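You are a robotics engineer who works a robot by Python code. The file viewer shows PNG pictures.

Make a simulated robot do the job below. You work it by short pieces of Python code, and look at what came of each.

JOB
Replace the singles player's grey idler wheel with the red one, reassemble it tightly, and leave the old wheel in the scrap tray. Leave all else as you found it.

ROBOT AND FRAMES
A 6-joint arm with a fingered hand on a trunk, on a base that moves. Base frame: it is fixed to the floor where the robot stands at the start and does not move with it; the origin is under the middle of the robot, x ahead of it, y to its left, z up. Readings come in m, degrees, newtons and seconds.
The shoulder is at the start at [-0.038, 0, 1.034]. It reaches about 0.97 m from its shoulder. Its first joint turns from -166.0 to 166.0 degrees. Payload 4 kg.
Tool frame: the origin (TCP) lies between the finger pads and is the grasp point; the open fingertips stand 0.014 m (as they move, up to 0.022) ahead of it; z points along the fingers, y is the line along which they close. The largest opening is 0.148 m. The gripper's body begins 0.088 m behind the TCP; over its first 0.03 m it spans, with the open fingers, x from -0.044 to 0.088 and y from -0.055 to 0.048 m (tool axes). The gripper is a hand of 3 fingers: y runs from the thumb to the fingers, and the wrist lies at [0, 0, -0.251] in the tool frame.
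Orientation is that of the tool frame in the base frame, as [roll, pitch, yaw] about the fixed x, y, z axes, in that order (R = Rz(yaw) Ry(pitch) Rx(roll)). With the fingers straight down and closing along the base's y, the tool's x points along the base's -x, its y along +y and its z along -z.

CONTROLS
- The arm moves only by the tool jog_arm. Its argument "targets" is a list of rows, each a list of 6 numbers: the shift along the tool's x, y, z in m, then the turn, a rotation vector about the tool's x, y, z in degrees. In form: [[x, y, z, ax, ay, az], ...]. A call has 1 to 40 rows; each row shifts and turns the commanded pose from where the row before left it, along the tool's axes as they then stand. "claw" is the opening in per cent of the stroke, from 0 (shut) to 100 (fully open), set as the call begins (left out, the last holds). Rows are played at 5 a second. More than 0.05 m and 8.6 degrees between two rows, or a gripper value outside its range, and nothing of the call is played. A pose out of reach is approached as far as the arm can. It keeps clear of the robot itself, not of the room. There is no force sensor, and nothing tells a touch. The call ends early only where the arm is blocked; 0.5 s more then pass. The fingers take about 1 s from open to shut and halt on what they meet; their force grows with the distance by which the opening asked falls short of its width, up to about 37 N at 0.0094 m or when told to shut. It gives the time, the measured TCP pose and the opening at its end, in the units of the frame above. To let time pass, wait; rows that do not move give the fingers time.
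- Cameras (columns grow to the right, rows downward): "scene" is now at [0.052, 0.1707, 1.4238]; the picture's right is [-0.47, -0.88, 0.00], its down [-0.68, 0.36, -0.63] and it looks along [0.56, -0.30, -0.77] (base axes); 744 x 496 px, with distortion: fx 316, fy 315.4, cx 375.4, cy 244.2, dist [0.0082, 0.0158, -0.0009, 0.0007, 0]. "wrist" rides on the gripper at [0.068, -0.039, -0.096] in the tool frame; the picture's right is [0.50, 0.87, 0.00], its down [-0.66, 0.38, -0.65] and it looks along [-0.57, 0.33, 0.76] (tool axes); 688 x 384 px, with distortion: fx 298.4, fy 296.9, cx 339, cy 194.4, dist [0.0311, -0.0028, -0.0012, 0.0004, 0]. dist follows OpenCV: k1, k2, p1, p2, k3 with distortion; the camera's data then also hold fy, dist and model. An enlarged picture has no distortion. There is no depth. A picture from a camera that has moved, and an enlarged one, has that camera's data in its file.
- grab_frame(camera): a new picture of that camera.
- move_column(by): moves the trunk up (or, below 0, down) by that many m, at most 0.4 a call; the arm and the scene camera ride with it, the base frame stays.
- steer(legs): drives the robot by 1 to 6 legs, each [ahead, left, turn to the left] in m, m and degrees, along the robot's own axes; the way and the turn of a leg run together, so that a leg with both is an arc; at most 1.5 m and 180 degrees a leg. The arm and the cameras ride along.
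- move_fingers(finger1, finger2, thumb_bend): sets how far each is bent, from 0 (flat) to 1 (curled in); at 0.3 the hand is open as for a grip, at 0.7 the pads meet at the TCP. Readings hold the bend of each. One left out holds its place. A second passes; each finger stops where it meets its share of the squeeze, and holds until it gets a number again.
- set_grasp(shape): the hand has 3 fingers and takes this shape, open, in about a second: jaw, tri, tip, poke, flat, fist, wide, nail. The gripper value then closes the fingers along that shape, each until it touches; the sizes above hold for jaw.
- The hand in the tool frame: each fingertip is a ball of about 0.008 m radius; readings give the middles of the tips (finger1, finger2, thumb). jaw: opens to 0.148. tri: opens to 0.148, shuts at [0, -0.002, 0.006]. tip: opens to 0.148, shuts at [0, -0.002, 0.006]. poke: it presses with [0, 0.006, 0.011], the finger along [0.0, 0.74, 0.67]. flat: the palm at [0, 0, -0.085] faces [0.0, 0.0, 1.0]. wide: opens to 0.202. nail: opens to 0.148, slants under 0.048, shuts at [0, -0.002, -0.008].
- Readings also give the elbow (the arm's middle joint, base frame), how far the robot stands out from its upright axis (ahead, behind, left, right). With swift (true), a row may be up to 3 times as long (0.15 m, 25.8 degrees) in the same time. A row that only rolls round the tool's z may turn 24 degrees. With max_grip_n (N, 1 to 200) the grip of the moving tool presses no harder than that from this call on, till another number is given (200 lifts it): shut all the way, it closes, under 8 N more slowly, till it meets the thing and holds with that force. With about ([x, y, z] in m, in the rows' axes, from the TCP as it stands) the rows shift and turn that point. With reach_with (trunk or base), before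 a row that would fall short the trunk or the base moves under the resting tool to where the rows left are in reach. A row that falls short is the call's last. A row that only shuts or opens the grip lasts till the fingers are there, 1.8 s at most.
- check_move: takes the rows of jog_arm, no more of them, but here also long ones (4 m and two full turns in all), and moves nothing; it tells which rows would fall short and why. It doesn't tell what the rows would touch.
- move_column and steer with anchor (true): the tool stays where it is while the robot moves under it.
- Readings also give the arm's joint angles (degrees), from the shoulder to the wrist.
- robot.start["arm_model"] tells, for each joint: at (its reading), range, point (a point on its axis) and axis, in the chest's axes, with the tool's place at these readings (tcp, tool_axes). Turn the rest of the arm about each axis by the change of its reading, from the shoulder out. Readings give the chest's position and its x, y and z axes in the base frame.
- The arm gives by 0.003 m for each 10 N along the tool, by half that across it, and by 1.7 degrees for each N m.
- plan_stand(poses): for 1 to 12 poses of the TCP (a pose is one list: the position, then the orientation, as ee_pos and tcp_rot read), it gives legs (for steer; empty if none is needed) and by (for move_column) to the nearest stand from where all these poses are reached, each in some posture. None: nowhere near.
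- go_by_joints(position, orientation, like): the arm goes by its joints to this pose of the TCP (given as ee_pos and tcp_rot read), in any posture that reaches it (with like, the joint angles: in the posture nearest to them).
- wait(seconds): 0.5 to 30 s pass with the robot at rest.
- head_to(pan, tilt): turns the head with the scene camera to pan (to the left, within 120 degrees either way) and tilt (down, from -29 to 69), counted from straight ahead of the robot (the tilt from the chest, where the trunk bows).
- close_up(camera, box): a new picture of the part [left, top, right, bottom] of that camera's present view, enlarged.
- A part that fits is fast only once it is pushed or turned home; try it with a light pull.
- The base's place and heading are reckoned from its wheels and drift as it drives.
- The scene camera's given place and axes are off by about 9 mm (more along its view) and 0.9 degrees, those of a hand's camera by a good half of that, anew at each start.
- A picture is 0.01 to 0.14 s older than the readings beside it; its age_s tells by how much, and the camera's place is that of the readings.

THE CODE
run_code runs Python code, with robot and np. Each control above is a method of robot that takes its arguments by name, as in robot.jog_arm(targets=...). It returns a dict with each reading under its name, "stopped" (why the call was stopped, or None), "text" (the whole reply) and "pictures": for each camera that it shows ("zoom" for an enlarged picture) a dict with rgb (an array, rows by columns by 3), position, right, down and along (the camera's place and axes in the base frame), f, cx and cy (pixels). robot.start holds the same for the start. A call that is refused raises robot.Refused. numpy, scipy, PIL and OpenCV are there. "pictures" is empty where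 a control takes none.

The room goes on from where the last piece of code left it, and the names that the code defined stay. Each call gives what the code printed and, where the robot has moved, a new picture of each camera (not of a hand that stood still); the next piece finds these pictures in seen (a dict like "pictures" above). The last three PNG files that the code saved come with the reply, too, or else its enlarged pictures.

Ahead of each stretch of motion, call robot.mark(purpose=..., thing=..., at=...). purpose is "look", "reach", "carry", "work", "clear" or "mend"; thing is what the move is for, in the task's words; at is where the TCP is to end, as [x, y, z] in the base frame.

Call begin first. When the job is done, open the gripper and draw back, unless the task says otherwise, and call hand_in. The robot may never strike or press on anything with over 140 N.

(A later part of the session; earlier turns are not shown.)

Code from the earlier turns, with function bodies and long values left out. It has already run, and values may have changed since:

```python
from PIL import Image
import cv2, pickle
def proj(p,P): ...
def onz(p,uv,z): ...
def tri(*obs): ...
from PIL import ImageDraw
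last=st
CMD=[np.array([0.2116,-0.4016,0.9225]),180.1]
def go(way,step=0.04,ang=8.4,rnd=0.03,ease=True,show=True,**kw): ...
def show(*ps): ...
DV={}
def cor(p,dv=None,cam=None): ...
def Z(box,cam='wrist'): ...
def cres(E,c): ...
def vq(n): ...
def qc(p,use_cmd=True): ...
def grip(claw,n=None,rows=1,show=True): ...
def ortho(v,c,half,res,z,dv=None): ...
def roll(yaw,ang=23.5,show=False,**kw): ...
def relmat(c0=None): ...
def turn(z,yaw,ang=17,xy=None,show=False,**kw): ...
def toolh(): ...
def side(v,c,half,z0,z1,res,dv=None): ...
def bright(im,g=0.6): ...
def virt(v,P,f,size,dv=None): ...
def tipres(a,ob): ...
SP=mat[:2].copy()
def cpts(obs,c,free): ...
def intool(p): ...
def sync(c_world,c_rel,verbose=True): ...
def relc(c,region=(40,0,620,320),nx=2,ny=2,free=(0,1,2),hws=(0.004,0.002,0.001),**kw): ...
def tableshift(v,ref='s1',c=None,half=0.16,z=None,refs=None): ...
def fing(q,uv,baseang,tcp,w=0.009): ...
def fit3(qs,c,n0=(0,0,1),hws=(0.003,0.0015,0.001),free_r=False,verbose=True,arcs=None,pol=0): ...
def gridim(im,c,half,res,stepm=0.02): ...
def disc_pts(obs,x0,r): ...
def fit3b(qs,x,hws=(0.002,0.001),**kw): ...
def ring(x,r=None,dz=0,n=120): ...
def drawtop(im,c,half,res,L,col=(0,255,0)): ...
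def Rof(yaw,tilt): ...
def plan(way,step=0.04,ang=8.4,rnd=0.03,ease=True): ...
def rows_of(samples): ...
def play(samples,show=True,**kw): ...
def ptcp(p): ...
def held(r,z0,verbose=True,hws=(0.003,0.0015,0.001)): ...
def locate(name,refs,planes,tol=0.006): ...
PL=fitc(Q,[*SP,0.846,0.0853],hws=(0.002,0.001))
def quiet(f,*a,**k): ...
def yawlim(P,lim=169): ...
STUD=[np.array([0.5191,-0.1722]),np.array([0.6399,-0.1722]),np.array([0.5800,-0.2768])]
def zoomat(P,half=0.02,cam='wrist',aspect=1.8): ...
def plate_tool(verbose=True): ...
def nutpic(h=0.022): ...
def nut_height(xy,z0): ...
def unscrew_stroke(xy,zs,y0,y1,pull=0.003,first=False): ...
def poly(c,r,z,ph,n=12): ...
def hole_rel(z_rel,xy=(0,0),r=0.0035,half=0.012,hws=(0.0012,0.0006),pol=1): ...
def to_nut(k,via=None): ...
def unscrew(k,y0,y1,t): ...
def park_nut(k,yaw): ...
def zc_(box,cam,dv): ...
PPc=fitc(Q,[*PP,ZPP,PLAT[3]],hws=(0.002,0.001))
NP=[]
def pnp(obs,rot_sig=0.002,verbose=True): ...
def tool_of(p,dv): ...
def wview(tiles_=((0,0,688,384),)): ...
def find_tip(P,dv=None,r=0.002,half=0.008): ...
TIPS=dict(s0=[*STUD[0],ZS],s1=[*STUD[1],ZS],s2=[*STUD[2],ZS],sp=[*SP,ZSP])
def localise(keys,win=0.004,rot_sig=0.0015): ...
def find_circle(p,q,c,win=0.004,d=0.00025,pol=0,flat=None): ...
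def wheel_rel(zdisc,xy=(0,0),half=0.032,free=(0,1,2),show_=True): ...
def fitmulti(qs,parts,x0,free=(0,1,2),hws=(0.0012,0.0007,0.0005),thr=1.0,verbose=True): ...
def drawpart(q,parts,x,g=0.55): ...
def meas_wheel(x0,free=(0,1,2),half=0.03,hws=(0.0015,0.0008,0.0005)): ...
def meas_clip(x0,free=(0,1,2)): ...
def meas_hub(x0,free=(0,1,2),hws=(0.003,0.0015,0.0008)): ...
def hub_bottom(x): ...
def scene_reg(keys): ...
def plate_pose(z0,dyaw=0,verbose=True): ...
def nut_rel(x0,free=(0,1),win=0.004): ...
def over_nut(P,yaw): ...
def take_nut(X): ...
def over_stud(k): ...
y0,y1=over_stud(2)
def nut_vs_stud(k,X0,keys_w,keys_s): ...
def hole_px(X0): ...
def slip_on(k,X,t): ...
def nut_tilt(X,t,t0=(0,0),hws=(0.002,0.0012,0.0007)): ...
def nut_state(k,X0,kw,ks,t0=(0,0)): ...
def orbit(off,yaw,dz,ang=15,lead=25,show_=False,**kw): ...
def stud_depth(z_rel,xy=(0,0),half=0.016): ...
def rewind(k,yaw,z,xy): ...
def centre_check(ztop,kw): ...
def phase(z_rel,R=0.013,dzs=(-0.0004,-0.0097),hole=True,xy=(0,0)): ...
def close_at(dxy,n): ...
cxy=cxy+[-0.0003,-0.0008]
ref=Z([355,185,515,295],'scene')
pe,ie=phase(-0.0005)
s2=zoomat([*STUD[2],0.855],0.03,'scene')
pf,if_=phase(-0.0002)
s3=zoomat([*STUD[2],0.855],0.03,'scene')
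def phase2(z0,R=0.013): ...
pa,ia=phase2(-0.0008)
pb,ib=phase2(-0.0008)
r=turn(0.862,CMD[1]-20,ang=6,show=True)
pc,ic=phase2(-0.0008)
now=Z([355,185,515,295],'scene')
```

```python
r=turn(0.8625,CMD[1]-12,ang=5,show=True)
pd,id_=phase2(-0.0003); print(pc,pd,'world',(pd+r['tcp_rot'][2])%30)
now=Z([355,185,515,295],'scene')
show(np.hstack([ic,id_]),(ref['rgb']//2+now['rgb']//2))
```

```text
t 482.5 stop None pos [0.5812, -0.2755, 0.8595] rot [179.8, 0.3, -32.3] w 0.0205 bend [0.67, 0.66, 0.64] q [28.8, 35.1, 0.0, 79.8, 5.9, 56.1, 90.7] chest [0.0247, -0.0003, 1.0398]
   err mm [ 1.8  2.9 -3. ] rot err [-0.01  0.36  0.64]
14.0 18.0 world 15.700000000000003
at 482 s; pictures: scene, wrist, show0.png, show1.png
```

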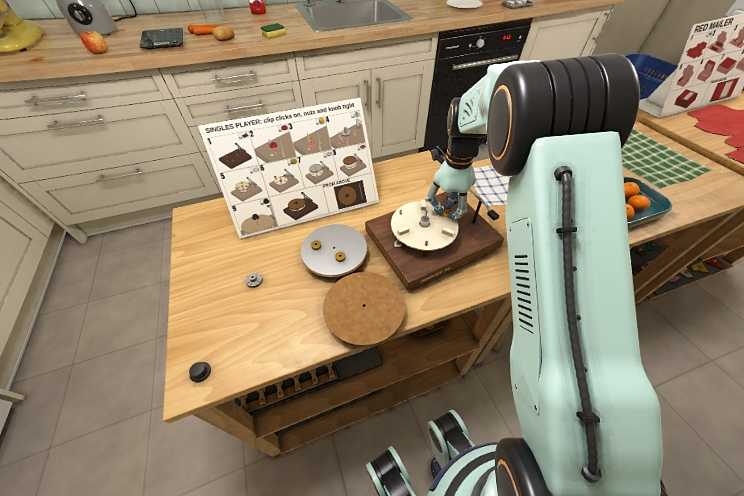

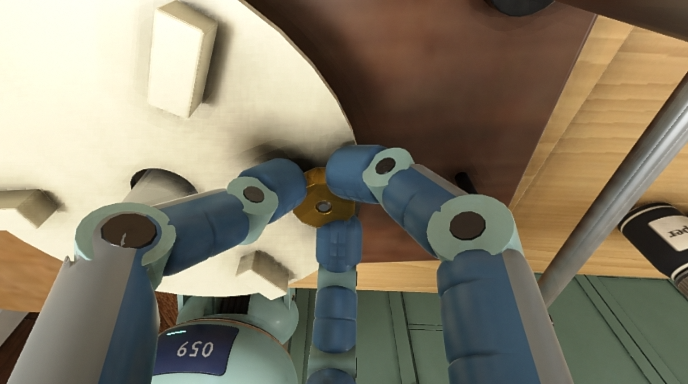

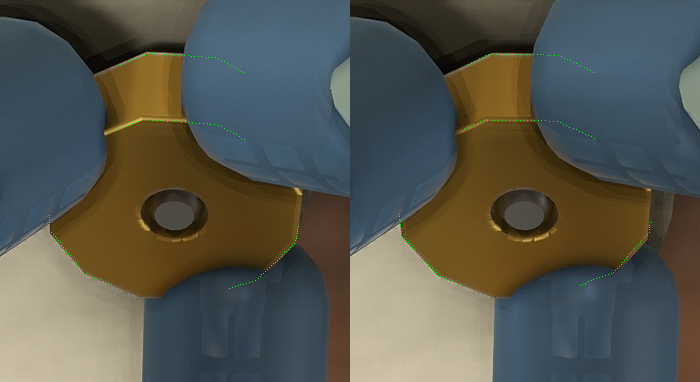

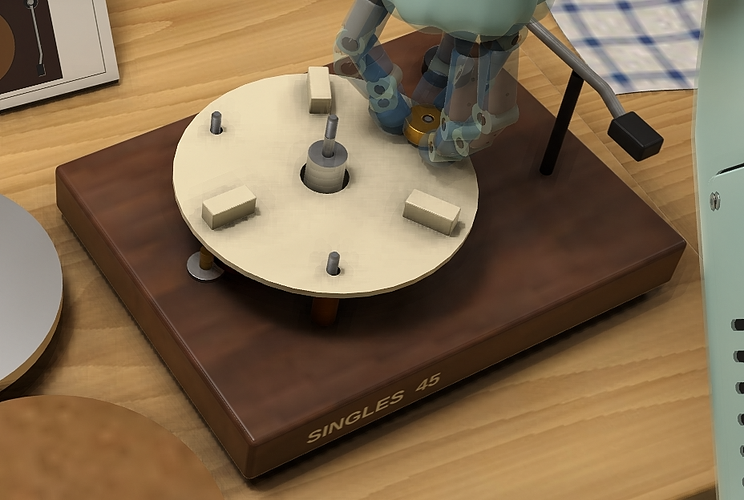

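```python
r=turn(0.863,CMD[1]-22,ang=6,show=True)
pe,ie=phase2(-0.0000); print(pd,pe,'world',(pe+r['tcp_rot'][2])%30)
now=Z([355,185,515,295],'scene')
show(np.hstack([id_,ie]),zoomat([*STUD[2],0.855],0.03,'scene'),(ref['rgb']//2+now['rgb']//2))
```

```text
t 484.2 stop None pos [0.5833, -0.2787, 0.861] rot [-180.0, 0.0, -55.2] w 0.0196 bend [0.71, 0.66, 0.64] q [29.0, 35.2, 0.0, 79.6, 6.2, 56.0, 113.2] chest [0.0254, -0.0011, 1.0394]
   err mm [ 3.9 -0.3 -2. ] rot err [ 0.   -0.   -0.26]
18.0 6.5 world 11.299999999999997
at 484 s; pictures: scene, wrist, show0.png, show1.png, show2.png
```

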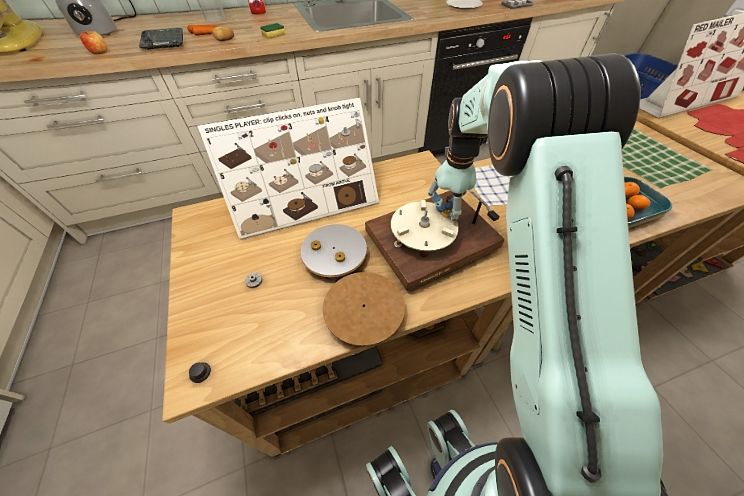

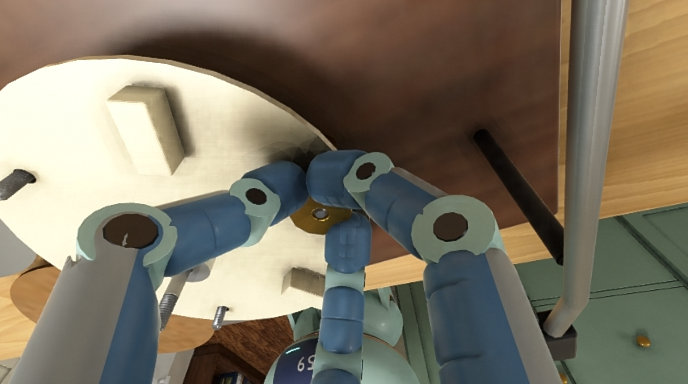

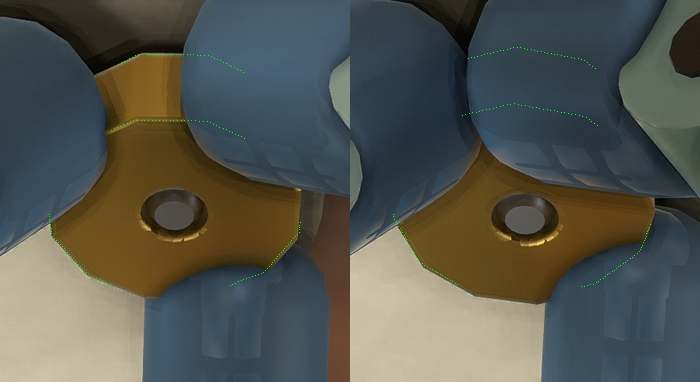

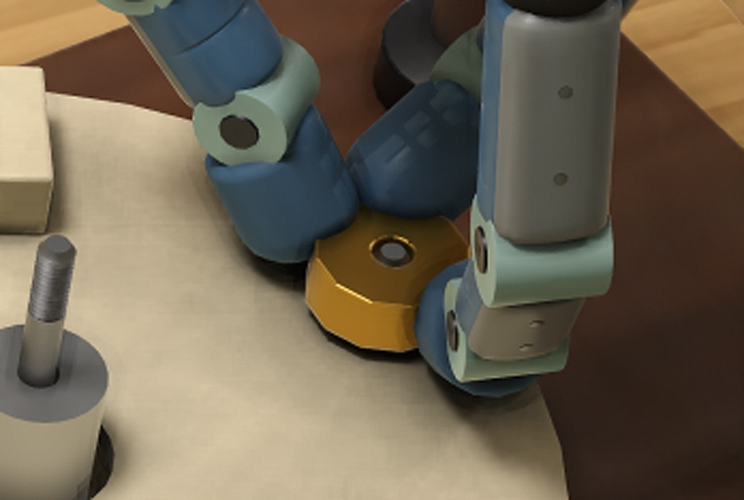

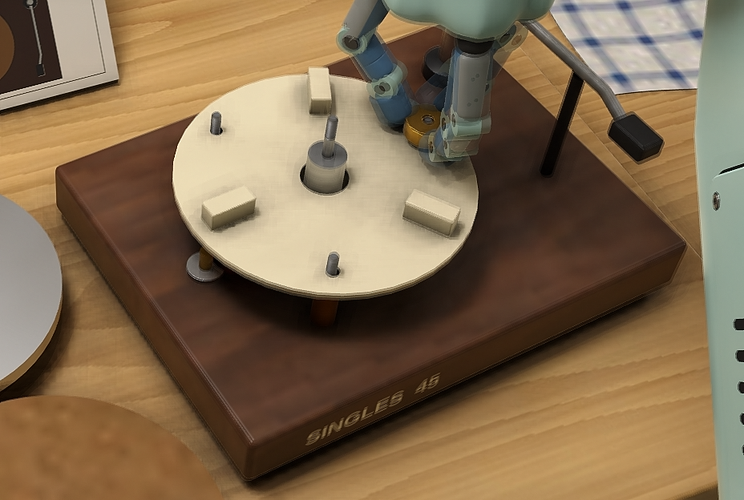

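```python
robot.mark(purpose='clear',thing='nut',at=[float(cxy[0]),float(cxy[1]),0.90])
grip(30,show=False)
s_rel=zoomat([*STUD[2],0.855],0.025,'scene'); w_rel=nutpic(0.022)
go([(*cxy,0.885,CMD[1])],step=0.012,ease=False,show=False)
print(NP, yawlim([*NP[1][:2],0.81]), yawlim([*STUD[0],0.861]), yawlim([*STUD[1],0.861]))
now=Z([355,185,515,295],'scene')
show(s_rel,(ref['rgb']//2+now['rgb']//2),w_rel)
```

```text
[array([ 0.6809, -0.0197,  0.8074,  0.0035]), array([0.6145, 0.0152, 0.8072, 0.0035])] (np.float64(-77.15931941228592), np.float64(260.8406805877141)) (np.float64(-103.83814015951903), np.float64(234.161859840481)) (np.float64(-97.70629169737808), np.float64(240.29370830262192))
at 487 s; pictures: scene, wrist, show0.png, show1.png, show2.png
```

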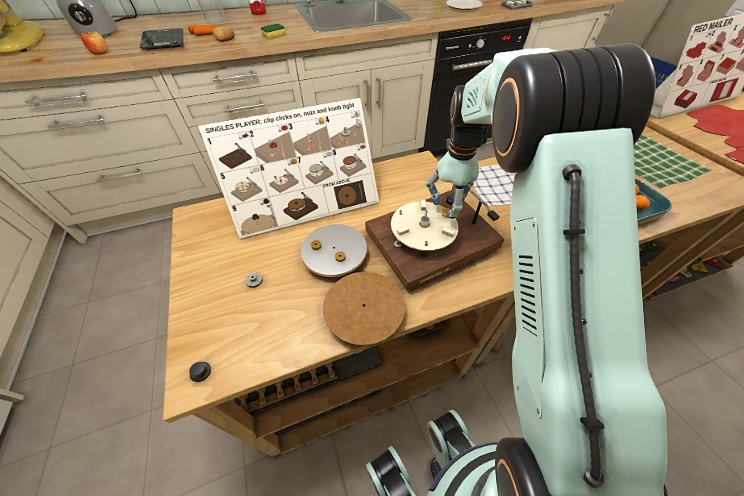

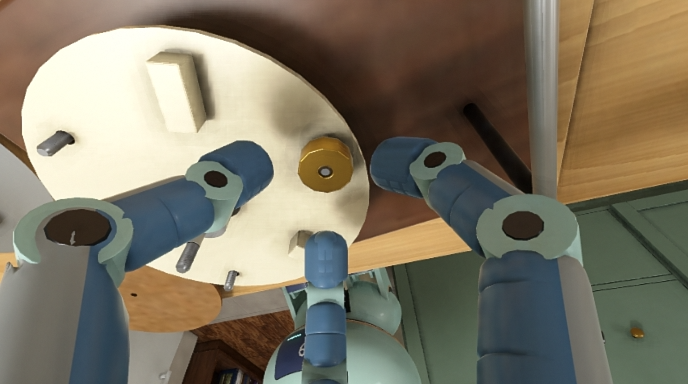

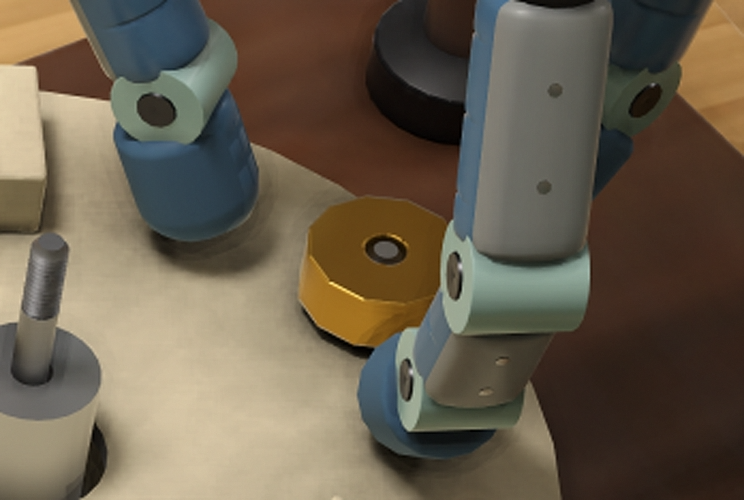

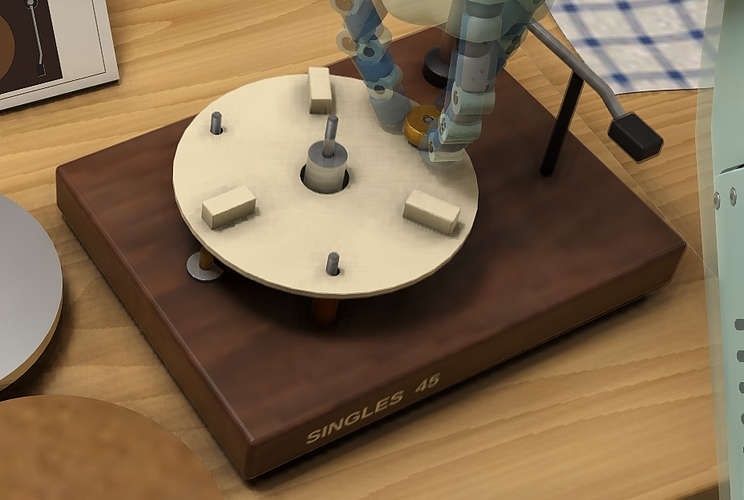

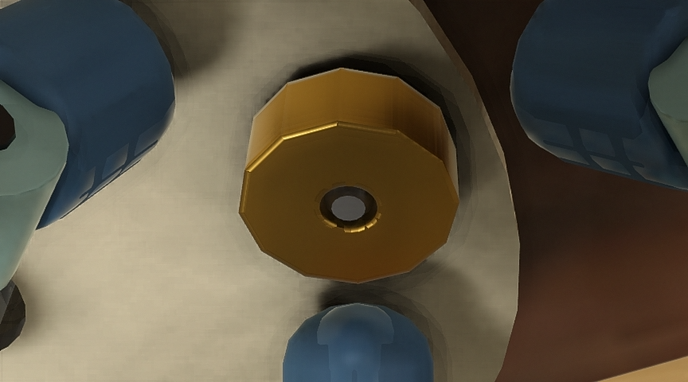

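```python
def match(a,b,u,v,h=18,s=10):
    A=cv2.cvtColor(a,cv2.COLOR_RGB2GRAY).astype(np.float32);B=cv2.cvtColor(b,cv2.COLOR_RGB2GRAY).astype(np.float32)
    T=A[v-h:v+h+1,u-h:u+h+1]; S=B[v-h-s:v+h+s+1,u-h-s:u+h+s+1]; R=cv2.matchTemplate(S,T,cv2.TM_CCOEFF_NORMED); j,i=np.unravel_index(R.argmax(),R.shape)
    def sub(m,c,p): return 0.5*(m-p)/(m-2*c+p)
    return np.array([i-s+sub(R[j,i-1],R[j,i],R[j,i+1]),j-s+sub(R[j-1,i],R[j,i],R[j+1,i])]),R.max()
PF={'s1':(216,122,0.855),'s0':(333,262,0.855),'sp':(331,124,0.888),'b1':(225,203,0.86),'b2':(432,208,0.86),'b3':(319,88,0.86),'txt':(325,432,0.795),'45':(427,382,0.795),'head':(636,135,0.885),'corner':(250,445,0.805),'cl':(62,175,0.805),'rest':(549,168,0.81)}
SF={'card':(100,85),'card2':(40,60),'cloth':(655,35),'cloth2':(690,60),'plat':(45,350),'mat':(100,410),'mat2':(170,455),'wood':(520,440)}
def player_shift(ref,now):
    sd=[]
    for k,(u,v) in SF.items():
        try: d,sc=match(ref['rgb'],now['rgb'],u,v,h=22,s=6); sd.append(d); print(k,np.round(d,2),round(float(sc),2),end='; ')
        except Exception as e: pass
    s0=np.median(sd,0); print('static',s0)
    q=cor(ref,cam='scene'); A=[];b=[]
    for k,(u,v,z) in PF.items():
        d,sc=match(ref['rgb'],now['rgb'],u,v); 
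        if sc<0.85: continue
        P=onz(q,np.array([u,v],float),z); Q=onz(q,np.array([u,v])+d-s0,z); print(k,np.round(P,4),np.round((Q-P)[:2]*1000,2),round(float(sc),2))
        r=P[:2]-np.array(SP)[:2]; A+=[[1,0,-r[1]],[0,1,r[0]]]; b+=list((Q-P)[:2])
    x,*_=np.linalg.lstsq(np.array(A),np.array(b),rcond=None); print('shift mm',x[:2]*1000,'deg',np.degrees(x[2]),'res',np.std(np.array(A)@x-b)*1000); return x
xs=player_shift(ref,now)
print(SP,STUD,TIPS,PL)
show(now)
```

```text
card [0.01 0.01] 1.0; card2 [ 0.01 -0.01] 1.0; cloth [-0.27  0.11] 1.0; cloth2 [-0.02  0.15] 0.87; plat [-0.14 -0.2 ] 1.0; mat [ 0.67 -0.04] 0.99; mat2 [ 0.11 -0.14] 0.96; wood [-0.75 -0.02] 0.98; static [-0.0043 -0.0138]
s1 [ 0.6376 -0.1713  0.855 ] [-0.56 -0.04] 0.94
s0 [ 0.5178 -0.1721  0.855 ] [-0.55  0.75] 0.96
sp [ 0.5788 -0.2065  0.888 ] [-0.86  0.37] 0.96
b1 [ 0.577  -0.1407  0.86  ] [-0.27  0.78] 0.99
b2 [ 0.5217 -0.2378  0.86  ] [0.99 1.93] 0.98
b3 [ 0.6297 -0.236   0.86  ] [-1.02 -0.03] 0.99
txt [ 0.4602 -0.1374  0.795 ] [-0.45  0.83] 0.95
45 [ 0.4615 -0.2044  0.795 ] [-0.93  1.21] 0.96
head [ 0.4973 -0.3497  0.885 ] [-1.16  0.9 ] 0.99
corner [ 0.4665 -0.0939  0.805 ] [-0.42  1.05] 0.96
cl [ 0.6847 -0.0945  0.805 ] [-0.29 -0.4 ] 0.99
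rest [ 0.5488 -0.3545  0.81  ] [-1.88  0.65] 0.99
shift mm [-0.6536  0.504 ] deg -0.2976814879548957 res 0.48436472563322364
[ 0.5795 -0.2069] [array([ 0.5191, -0.1722]), array([ 0.6399, -0.1722]), array([ 0.58  , -0.2768])] {'s0': [np.float64(0.5191), np.float64(-0.1722), 0.8605], 's1': [np.float64(0.6399), np.float64(-0.1722), 0.8605], 's2': [np.float64(0.58), np.float64(-0.2768), 0.8605], 'sp': [np.float64(0.5795180718746731), np.float64(-0.20693966546920275), 0.8928]} [ 0.5797 -0.2071  0.8471  0.0855]
at 487 s; pictures: show0.png
```

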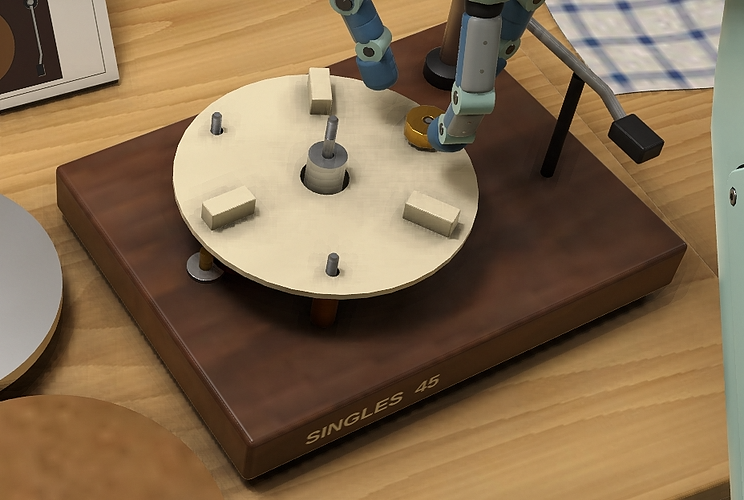

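```python
def apply_shift(x):
    global SP,STUD,TIPS,PL
    c=np.array(SP[:2]); R=np.array([[np.cos(x[2]),-np.sin(x[2])],[np.sin(x[2]),np.cos(x[2])]]); f=lambda p:c+x[:2]+R@(np.array(p[:2])-c)
    STUD=[f(s) for s in STUD]; TIPS={k:[*map(float,f(v)),v[2]] for k,v in TIPS.items()}; PL=np.r_[f(PL),PL[2:]]; SP=f(SP)
apply_shift(np.array([-0.0008,0.00042,np.radians(-0.33)])); print(SP,STUD)
REF=now
P=NP[1]; yaw=232
robot.mark(purpose='reach',thing='nut',at=[float(P[0]),float(P[1]),0.8095])
go([(CMD[0][0],CMD[0][1]+0.004,0.93,CMD[1]+12),(P[0],P[1],0.90,yaw-15),(P[0],P[1],0.835,yaw)],step=0.04,rnd=0.03,ang=16,swift=True,claw=27)
c=quiet(relc,PPc,region=(0,0,688,384)); print('platter rel',c*1000,'expected',(PPc[:3]-CMD[0])*1000)
X,img=nut_rel([0,0,c[2]+0.013],win=0.006); print(X*1000); show(img)
```

```text
[ 0.5787 -0.2065] [array([ 0.5185, -0.1714]), array([ 0.6393, -0.1721]), array([ 0.5788, -0.2764])]
t 491.7 stop None pos [0.614, 0.0172, 0.834] rot [-179.8, -0.1, -128.0] w 0.0406 bend [0.6, 0.59, 0.59] q [-1.7, 31.4, 0.0, 89.7, -0.8, 48.2, -139.7] chest [0.024, -0.0001, 1.0402]
   err mm [-0.5  2.  -1. ] rot err [-0.2 -0.1  0. ]
platter rel [ 42.2537   1.1984 -40.4787  85.5565] expected [ 41.4631   0.9457 -40.5975]
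[  0.5093   0.3762 -27.4787]
at 492 s; pictures: scene, wrist, show0.png
```

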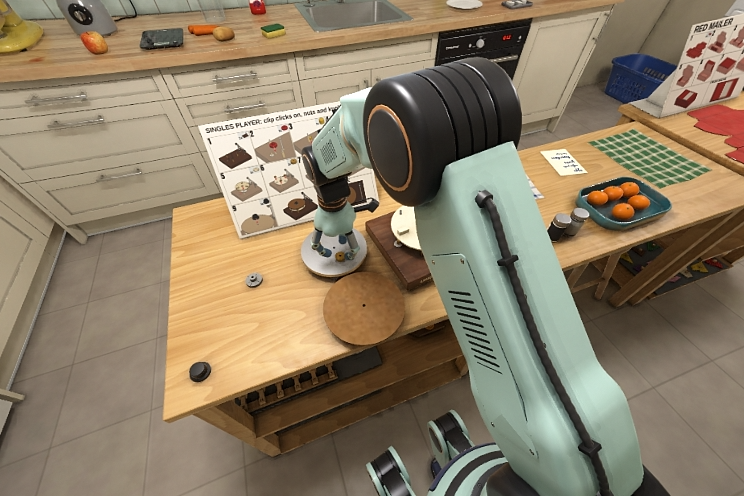

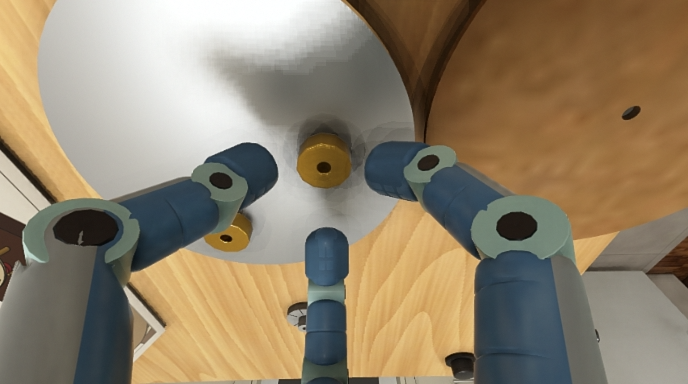

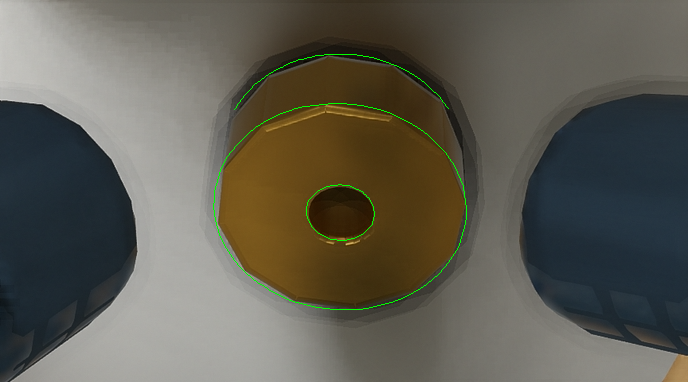

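```python
NP3=CMD[0]+onz(intool(seen['wrist']),np.array([226.,238.]),X[2]); print('third nut',NP3)
XN,img=take_nut(X); print(last['ee_pos'],CMD); show(img)
```

```text
third nut [0.6788 0.0562 0.8075]
before grip [ 0.0932  0.5676 -2.7332]
gripped [-1.332   3.1861 -2.7332] 0.0203
[0.6149, 0.0165, 0.8078] [array([0.615 , 0.0156, 0.8087]), 232.0]
at 495 s; pictures: scene, wrist, show0.png
```

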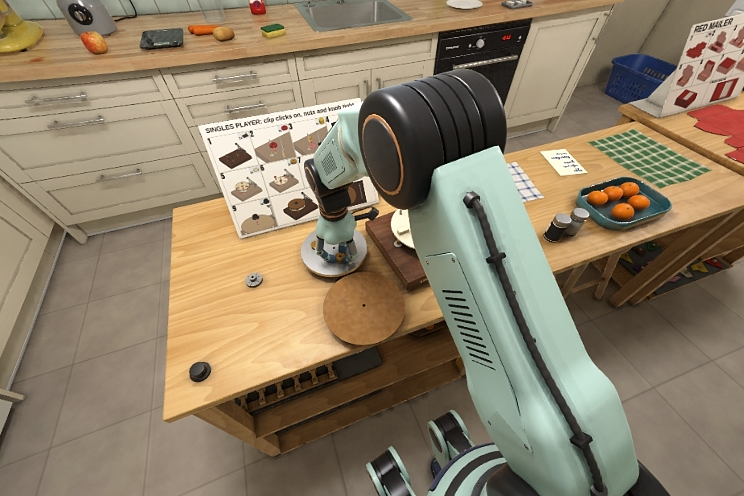

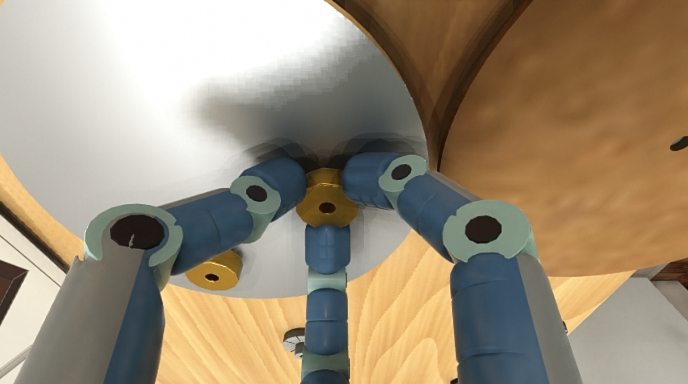

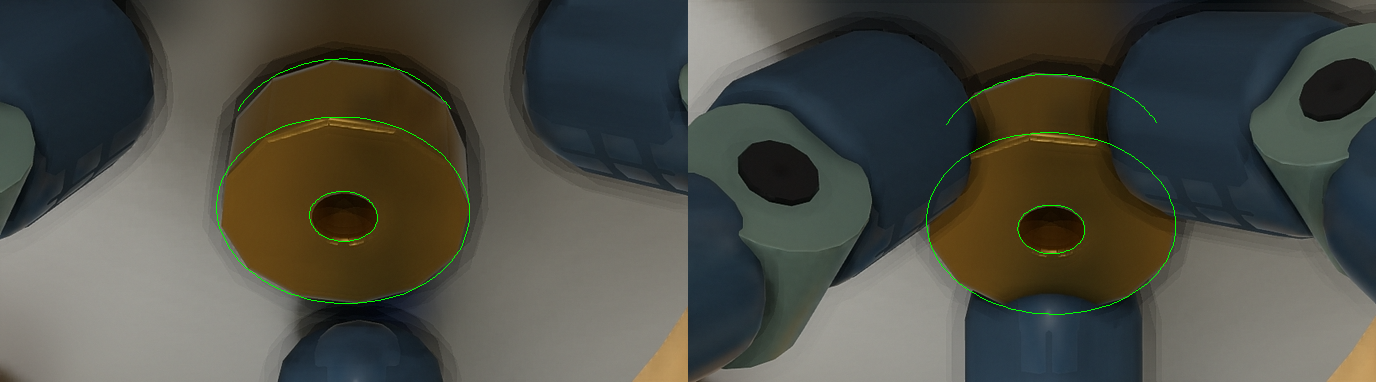

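```python
k=1
def over_stud(k,XN):
    y0,y1=yawlim([*STUD[k],0.861]); th=np.radians(y1-CMD[1]); off=np.array([[np.cos(th),-np.sin(th)],[np.sin(th),np.cos(th)]])@XN[:2]*0.7; xy=STUD[k]-off
    robot.mark(purpose='carry',thing='nut',at=[float(xy[0]),float(xy[1]),0.865])
    go([(CMD[0][0],CMD[0][1],CMD[0][2]+0.022,CMD[1])],step=0.012,ease=False,show=False)
    go([(CMD[0][0]-0.003,CMD[0][1]-0.01,0.925,CMD[1]),(xy[0],xy[1],0.925,y1),(xy[0],xy[1],0.886,y1)],step=0.04,rnd=0.025)
    return y0,y1
y0,y1=over_stud(k,XN)
show(nutpic(0.03),zoomat([*STUD[k],0.87],0.06,'scene'))
```

```text
t 498.0 stop None pos [0.6416, -0.1736, 0.885] rot [179.7, 0.0, -120.2] w 0.0203 bend [0.65, 0.64, 0.65] q [17.4, 35.3, 0.0, 73.4, 3.7, 61.5, -168.7] chest [0.0242, -0.0003, 1.0402]
   err mm [ 1.1  0.6 -1. ] rot err [ 0.15  0.26 -0.47]
at 498 s; pictures: scene, wrist, show0.png, show1.png
```

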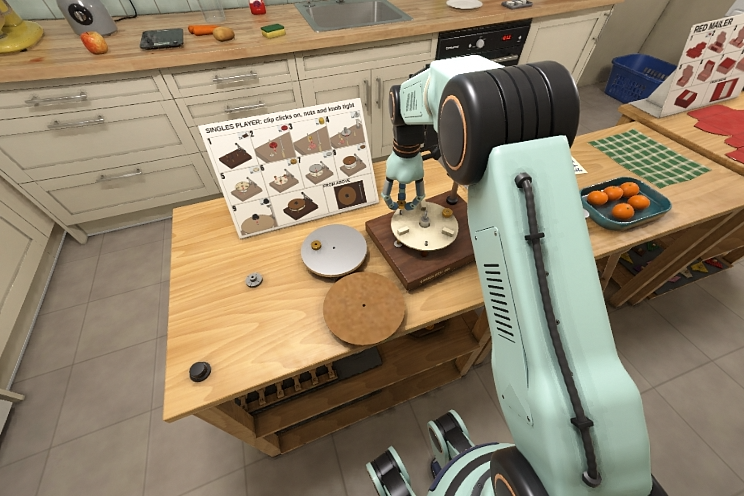

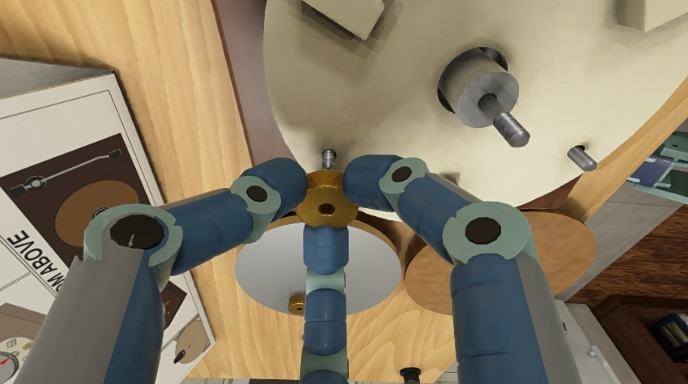

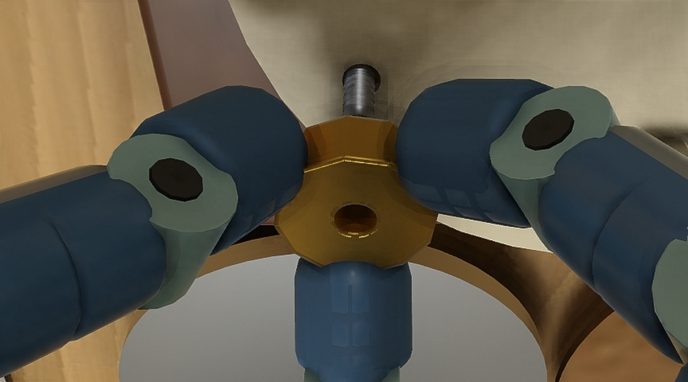

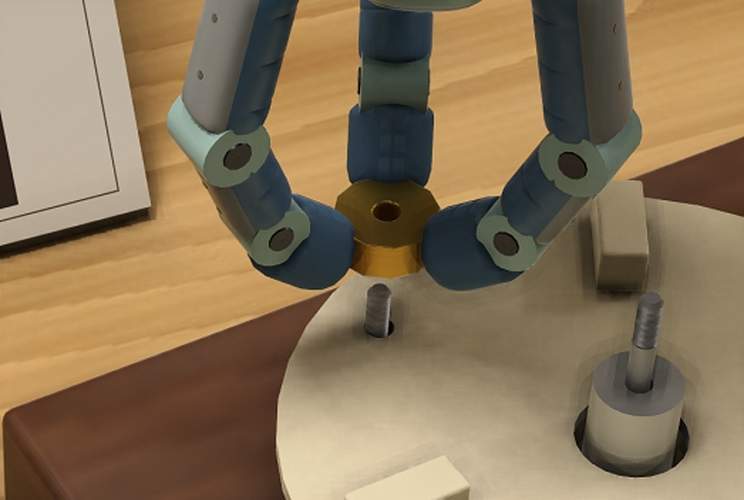

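```python
def nut_vs_stud(k,X0,keys_w,keys_s):
    dvs=scene_reg(keys_s); DV['s7']=dvs
    t,dv,im=localise(keys_w,rot_sig=0.001)
    pw=zoomat(CMD[0]+X0,0.018); uw,iw,_=find_circle(pw,intool(pw),np.r_[X0,0.0035],0.005,d=0.0004,pol=1)
    ps=zoomat(t+X0,0.02,'scene'); qs=cor(ps,dvs,'scene'); us,is_,_=find_circle(ps,qs,np.r_[t+X0,0.0035],0.005,d=0.0005,pol=1)
    X,e=tri((cor(pw,dv),uw),(qs,us)); print('nut top',X*1000,e,'in hand',(X-t)*1000,'error',(X[:2]-STUD[k])*1000)
    return X,t,np.hstack([im,iw,is_])
KW1=['sp','s0',[*STUD[1],0.847,0.0038],[*SP,0.8647,0.011]]
print(DV['s7'])
X,t,im=nut_vs_stud(1,np.array([-0.0015,0.002,-0.002]),KW1,['s0','s1','sp']); print(DV['s7'])
xn,t,bot,im,im2=nut_state(1,X-t,KW1,['s0','s1','sp']); show(im,im2)
```

```text
[ 0.0005  0.0005  0.0005 -0.     -0.0001 -0.0001]
pnp [ 0.61  0.85 -0.66  0.1   0.72  0.87] res [ 1.2 -2.5 -3.2  5.   1.7 -2.1]
pnp [-0.18 -0.5   0.5   0.85  1.89  0.11] res [ 0.5 -1.9  1.9  0.8  0.4 -2.  -2.4  3.3]
tool [ 641.18 -174.51  887.33] - cmd [ 0.64 -0.3   1.33]
nut top [ 639.3224 -171.0458  884.4563] [0.0005, 0.0005] in hand [-1.8591  3.4602 -2.8712] error [0.0233 1.0825]
[ 0.0006  0.0008 -0.0007  0.0001  0.0007  0.0009]
tool-cmd [ 0.65 -0.29  1.33] nut top [ 639.33 -170.91  884.55] (hole [ 639.33 -171.04  884.46] ) in hand [-1.86  3.58 -2.78] tilt [-2.7  1.1] | bottom error [-0.22  0.62] z 871.6
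at 498 s; pictures: show0.png, show1.png
```

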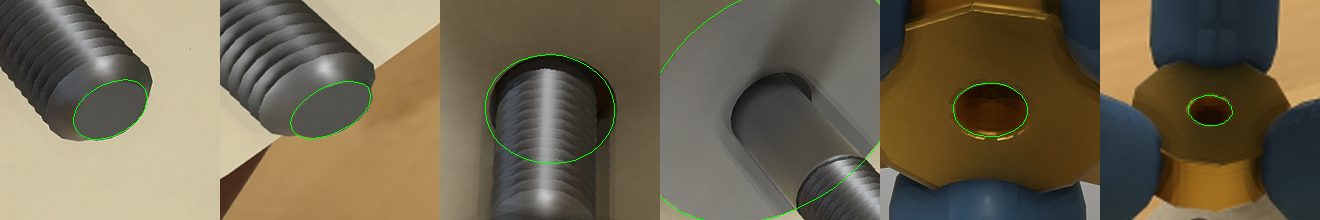

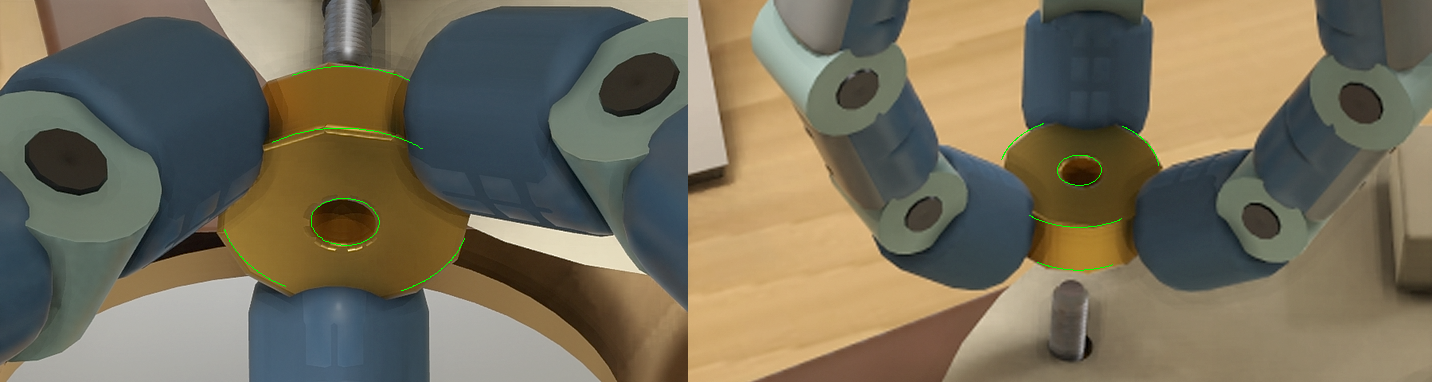

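```python
e=bot[:2]-STUD[1]; XH=xn[:3]-t
go([(CMD[0][0]-e[0],CMD[0][1]-e[1],CMD[0][2]-(bot[2]-0.8622),CMD[1])],step=0.005)
xn,t,bot,im,im2=nut_state(1,XH,KW1,['s0','sp'],xn[3:]); show(im,im2)
```

```text
t 498.8 stop None pos [0.6427, -0.173, 0.8763] rot [179.8, 0.0, -120.2] w 0.0203 bend [0.65, 0.64, 0.65] q [17.3, 35.9, 0.0, 73.9, 3.7, 60.3, -168.7] chest [0.024, -0.0001, 1.0402]
   err mm [ 1.9  1.8 -0.3] rot err [ 0.1   0.17 -0.47]
tool-cmd [1.12 0.13 1.12] nut top [ 640.14 -171.73  875.74] (hole [ 640.01 -172.04  875.67] ) in hand [-1.75  2.96 -2.  ] tilt [-3.2  2.8] | bottom error [ 0.21 -0.34] z 862.8
at 499 s; pictures: scene, wrist, show0.png, show1.png
```

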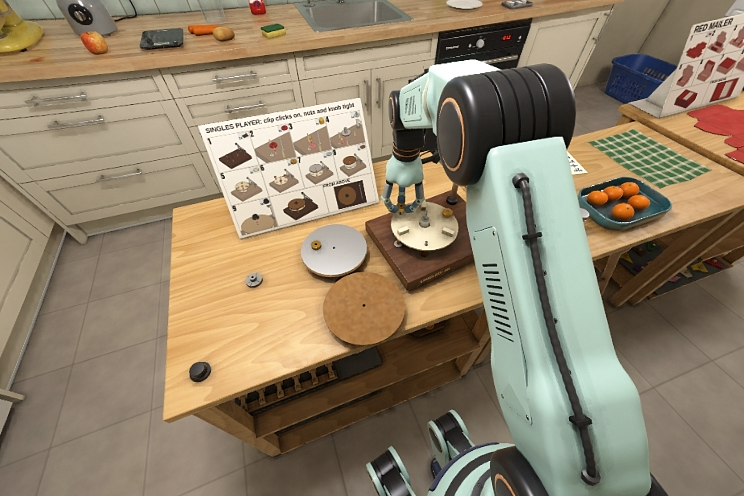

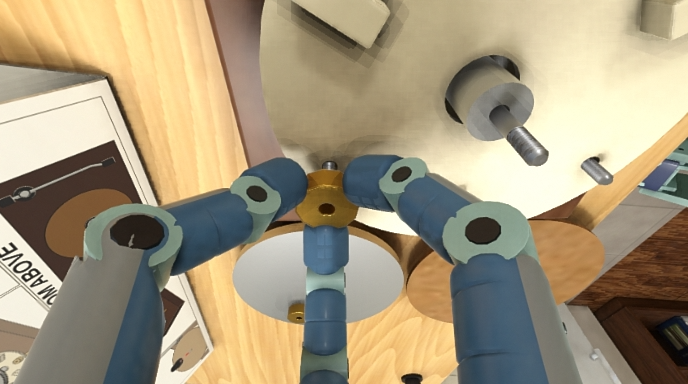

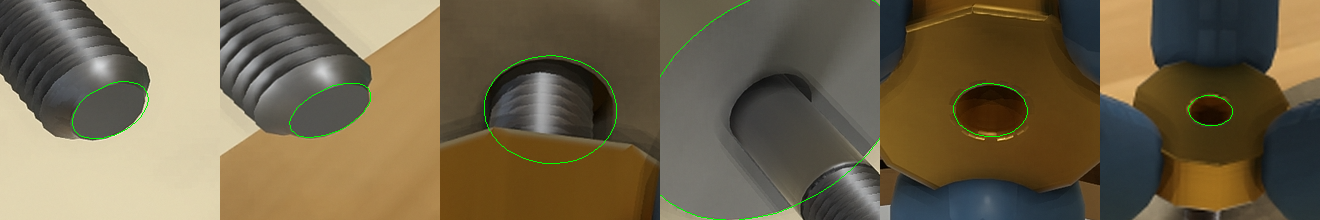

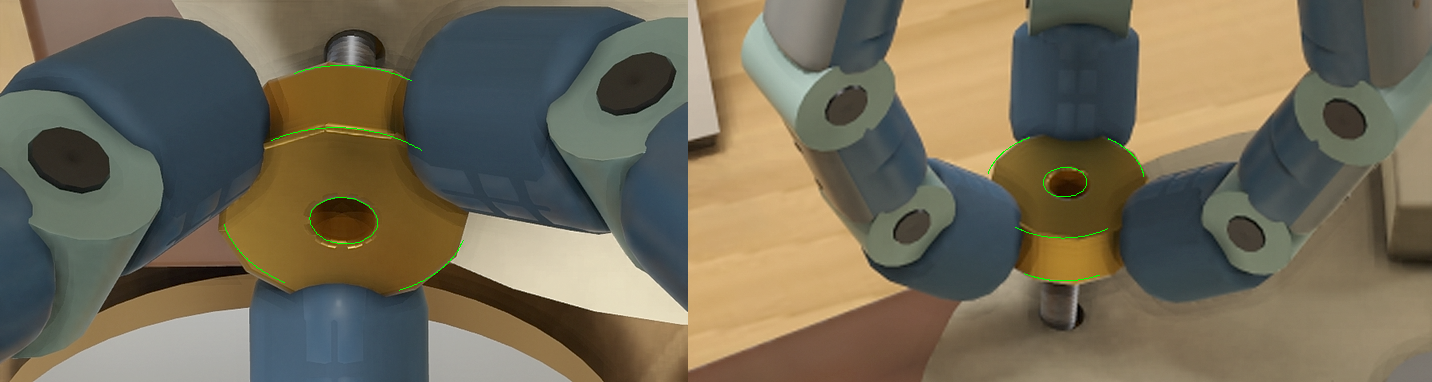

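```python
XH=xn[:3]-t
go([(CMD[0][0]-0.0003,CMD[0][1],CMD[0][2]-0.0055,CMD[1])],step=0.003)
KW1b=['sp','s0',[*SP,0.8647,0.011]]
xn,t,bot,im,im2=nut_state(1,XH,KW1b,['s0','sp'],xn[3:]); show(im,im2)
```

```text
t 499.6 stop None pos [0.6413, -0.1737, 0.8705] rot [179.8, 0.0, -120.2] w 0.0203 bend [0.65, 0.64, 0.65] q [17.3, 36.2, 0.0, 74.5, 3.7, 59.5, -168.7] chest [0.024, -0.0001, 1.0402]
   err mm [ 0.8  1.1 -0.6] rot err [ 0.1   0.17 -0.47]
tool-cmd [0.49 0.64 0.73] nut top [ 639.19 -171.54  870.19] (hole [ 639.2  -171.65  870.06] ) in hand [-1.76  2.64 -1.67] tilt [-2.3  1.8] | bottom error [-0.51  0.06] z 857.2
at 500 s; pictures: scene, wrist, show0.png, show1.png
```

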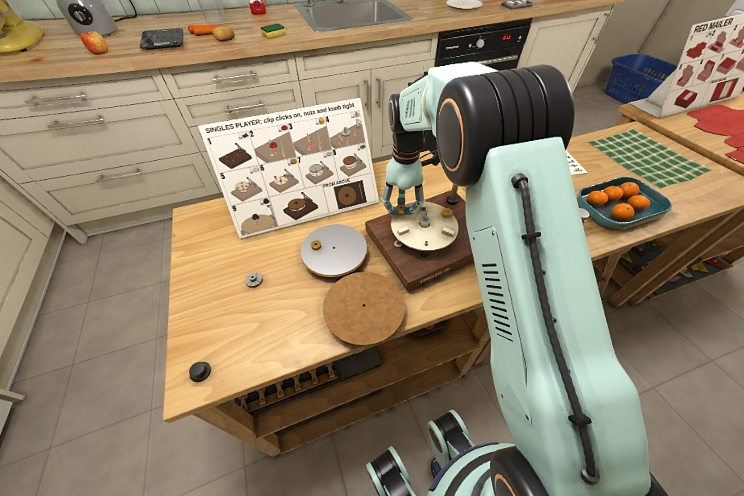

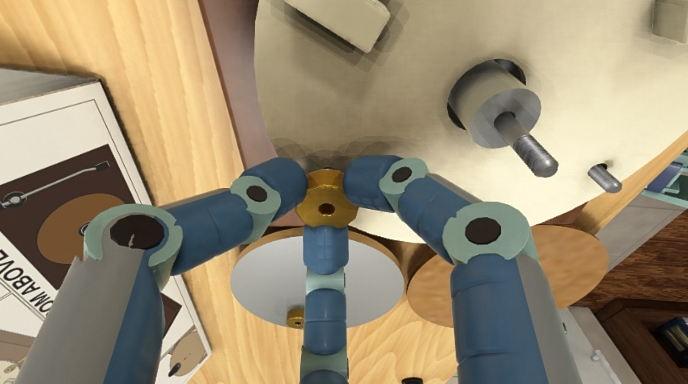

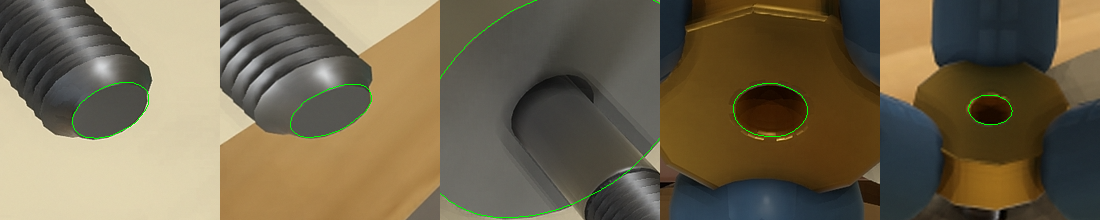

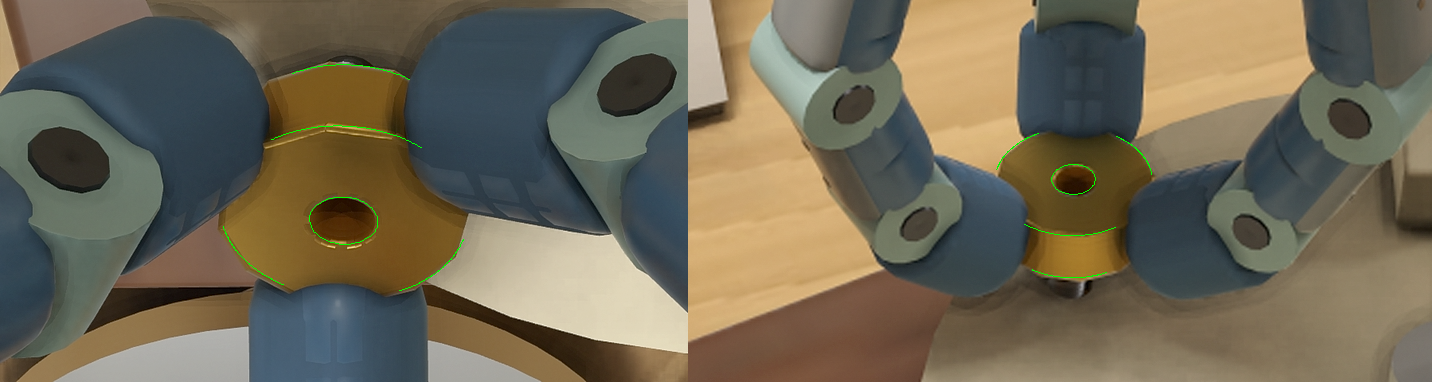

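```python
XH=xn[:3]-t
go([(CMD[0][0],CMD[0][1],CMD[0][2]-0.0078,CMD[1])],step=0.004)
xn,t,bot,im,im2=nut_state(1,XH,KW1b,['s0','sp'],xn[3:]); show(im,im2)
```

```text
t 500.4 stop None pos [0.6409, -0.1734, 0.8632] rot [179.8, 0.1, -120.2] w 0.0204 bend [0.65, 0.64, 0.65] q [17.3, 36.7, 0.0, 74.7, 3.8, 58.7, -168.7] chest [0.024, -0.0002, 1.0402]
   err mm [ 0.4  1.4 -0.1] rot err [ 0.19  0.12 -0.47]
tool-cmd [0.92 0.46 1.71] nut top [ 639.6  -171.68  863.09] (hole [ 639.68 -171.77  863.02] ) in hand [-1.78  2.68 -1.95] tilt [-1.1  1.3] | bottom error [0.01 0.19] z 850.1
at 500 s; pictures: scene, wrist, show0.png, show1.png
```

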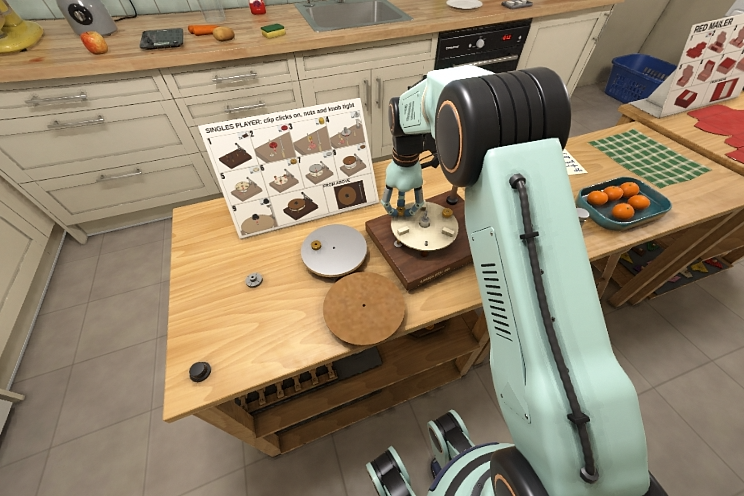

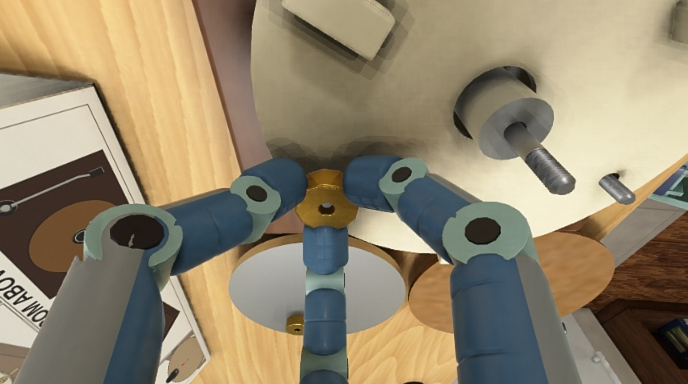

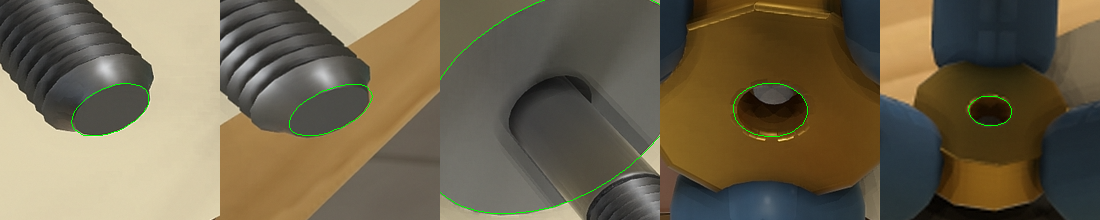

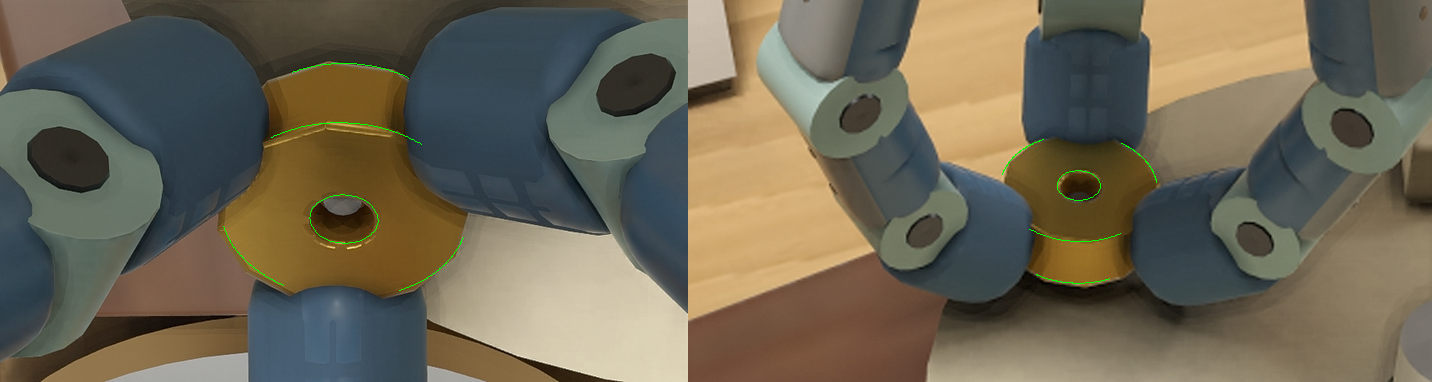

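```python
off=(xn[:3]-t)[:2]; cxy=CMD[0][:2]+off; print(cxy-STUD[1])
robot.mark(purpose='work',thing='nut',at=[float(cxy[0]),float(cxy[1]),0.8615])
p0,i0=phase2(-0.002)
r=orbit(off,y0,-0.0016,show_=True)
p1,i1=phase2(-0.002); print(p0,p1)
show(np.hstack([i0,i1]),zoomat([*STUD[1],0.855],0.03,'scene'))
```

```text
[-0.0006 -0.    ]
t 506.1 stop None pos [0.6414, -0.1726, 0.8616] rot [180.0, 0.1, -97.9] w 0.0211 bend [0.65, 0.65, 0.65] q [17.2, 36.8, 0.0, 74.7, 3.7, 58.5, 169.2] chest [0.024, -0.0002, 1.0402]
   err mm [ 0.1  1.4 -0.1] rot err [ 0.1  -0.01 -0.17]
8.5 10.0
at 506 s; pictures: scene, wrist, show0.png, show1.png
```

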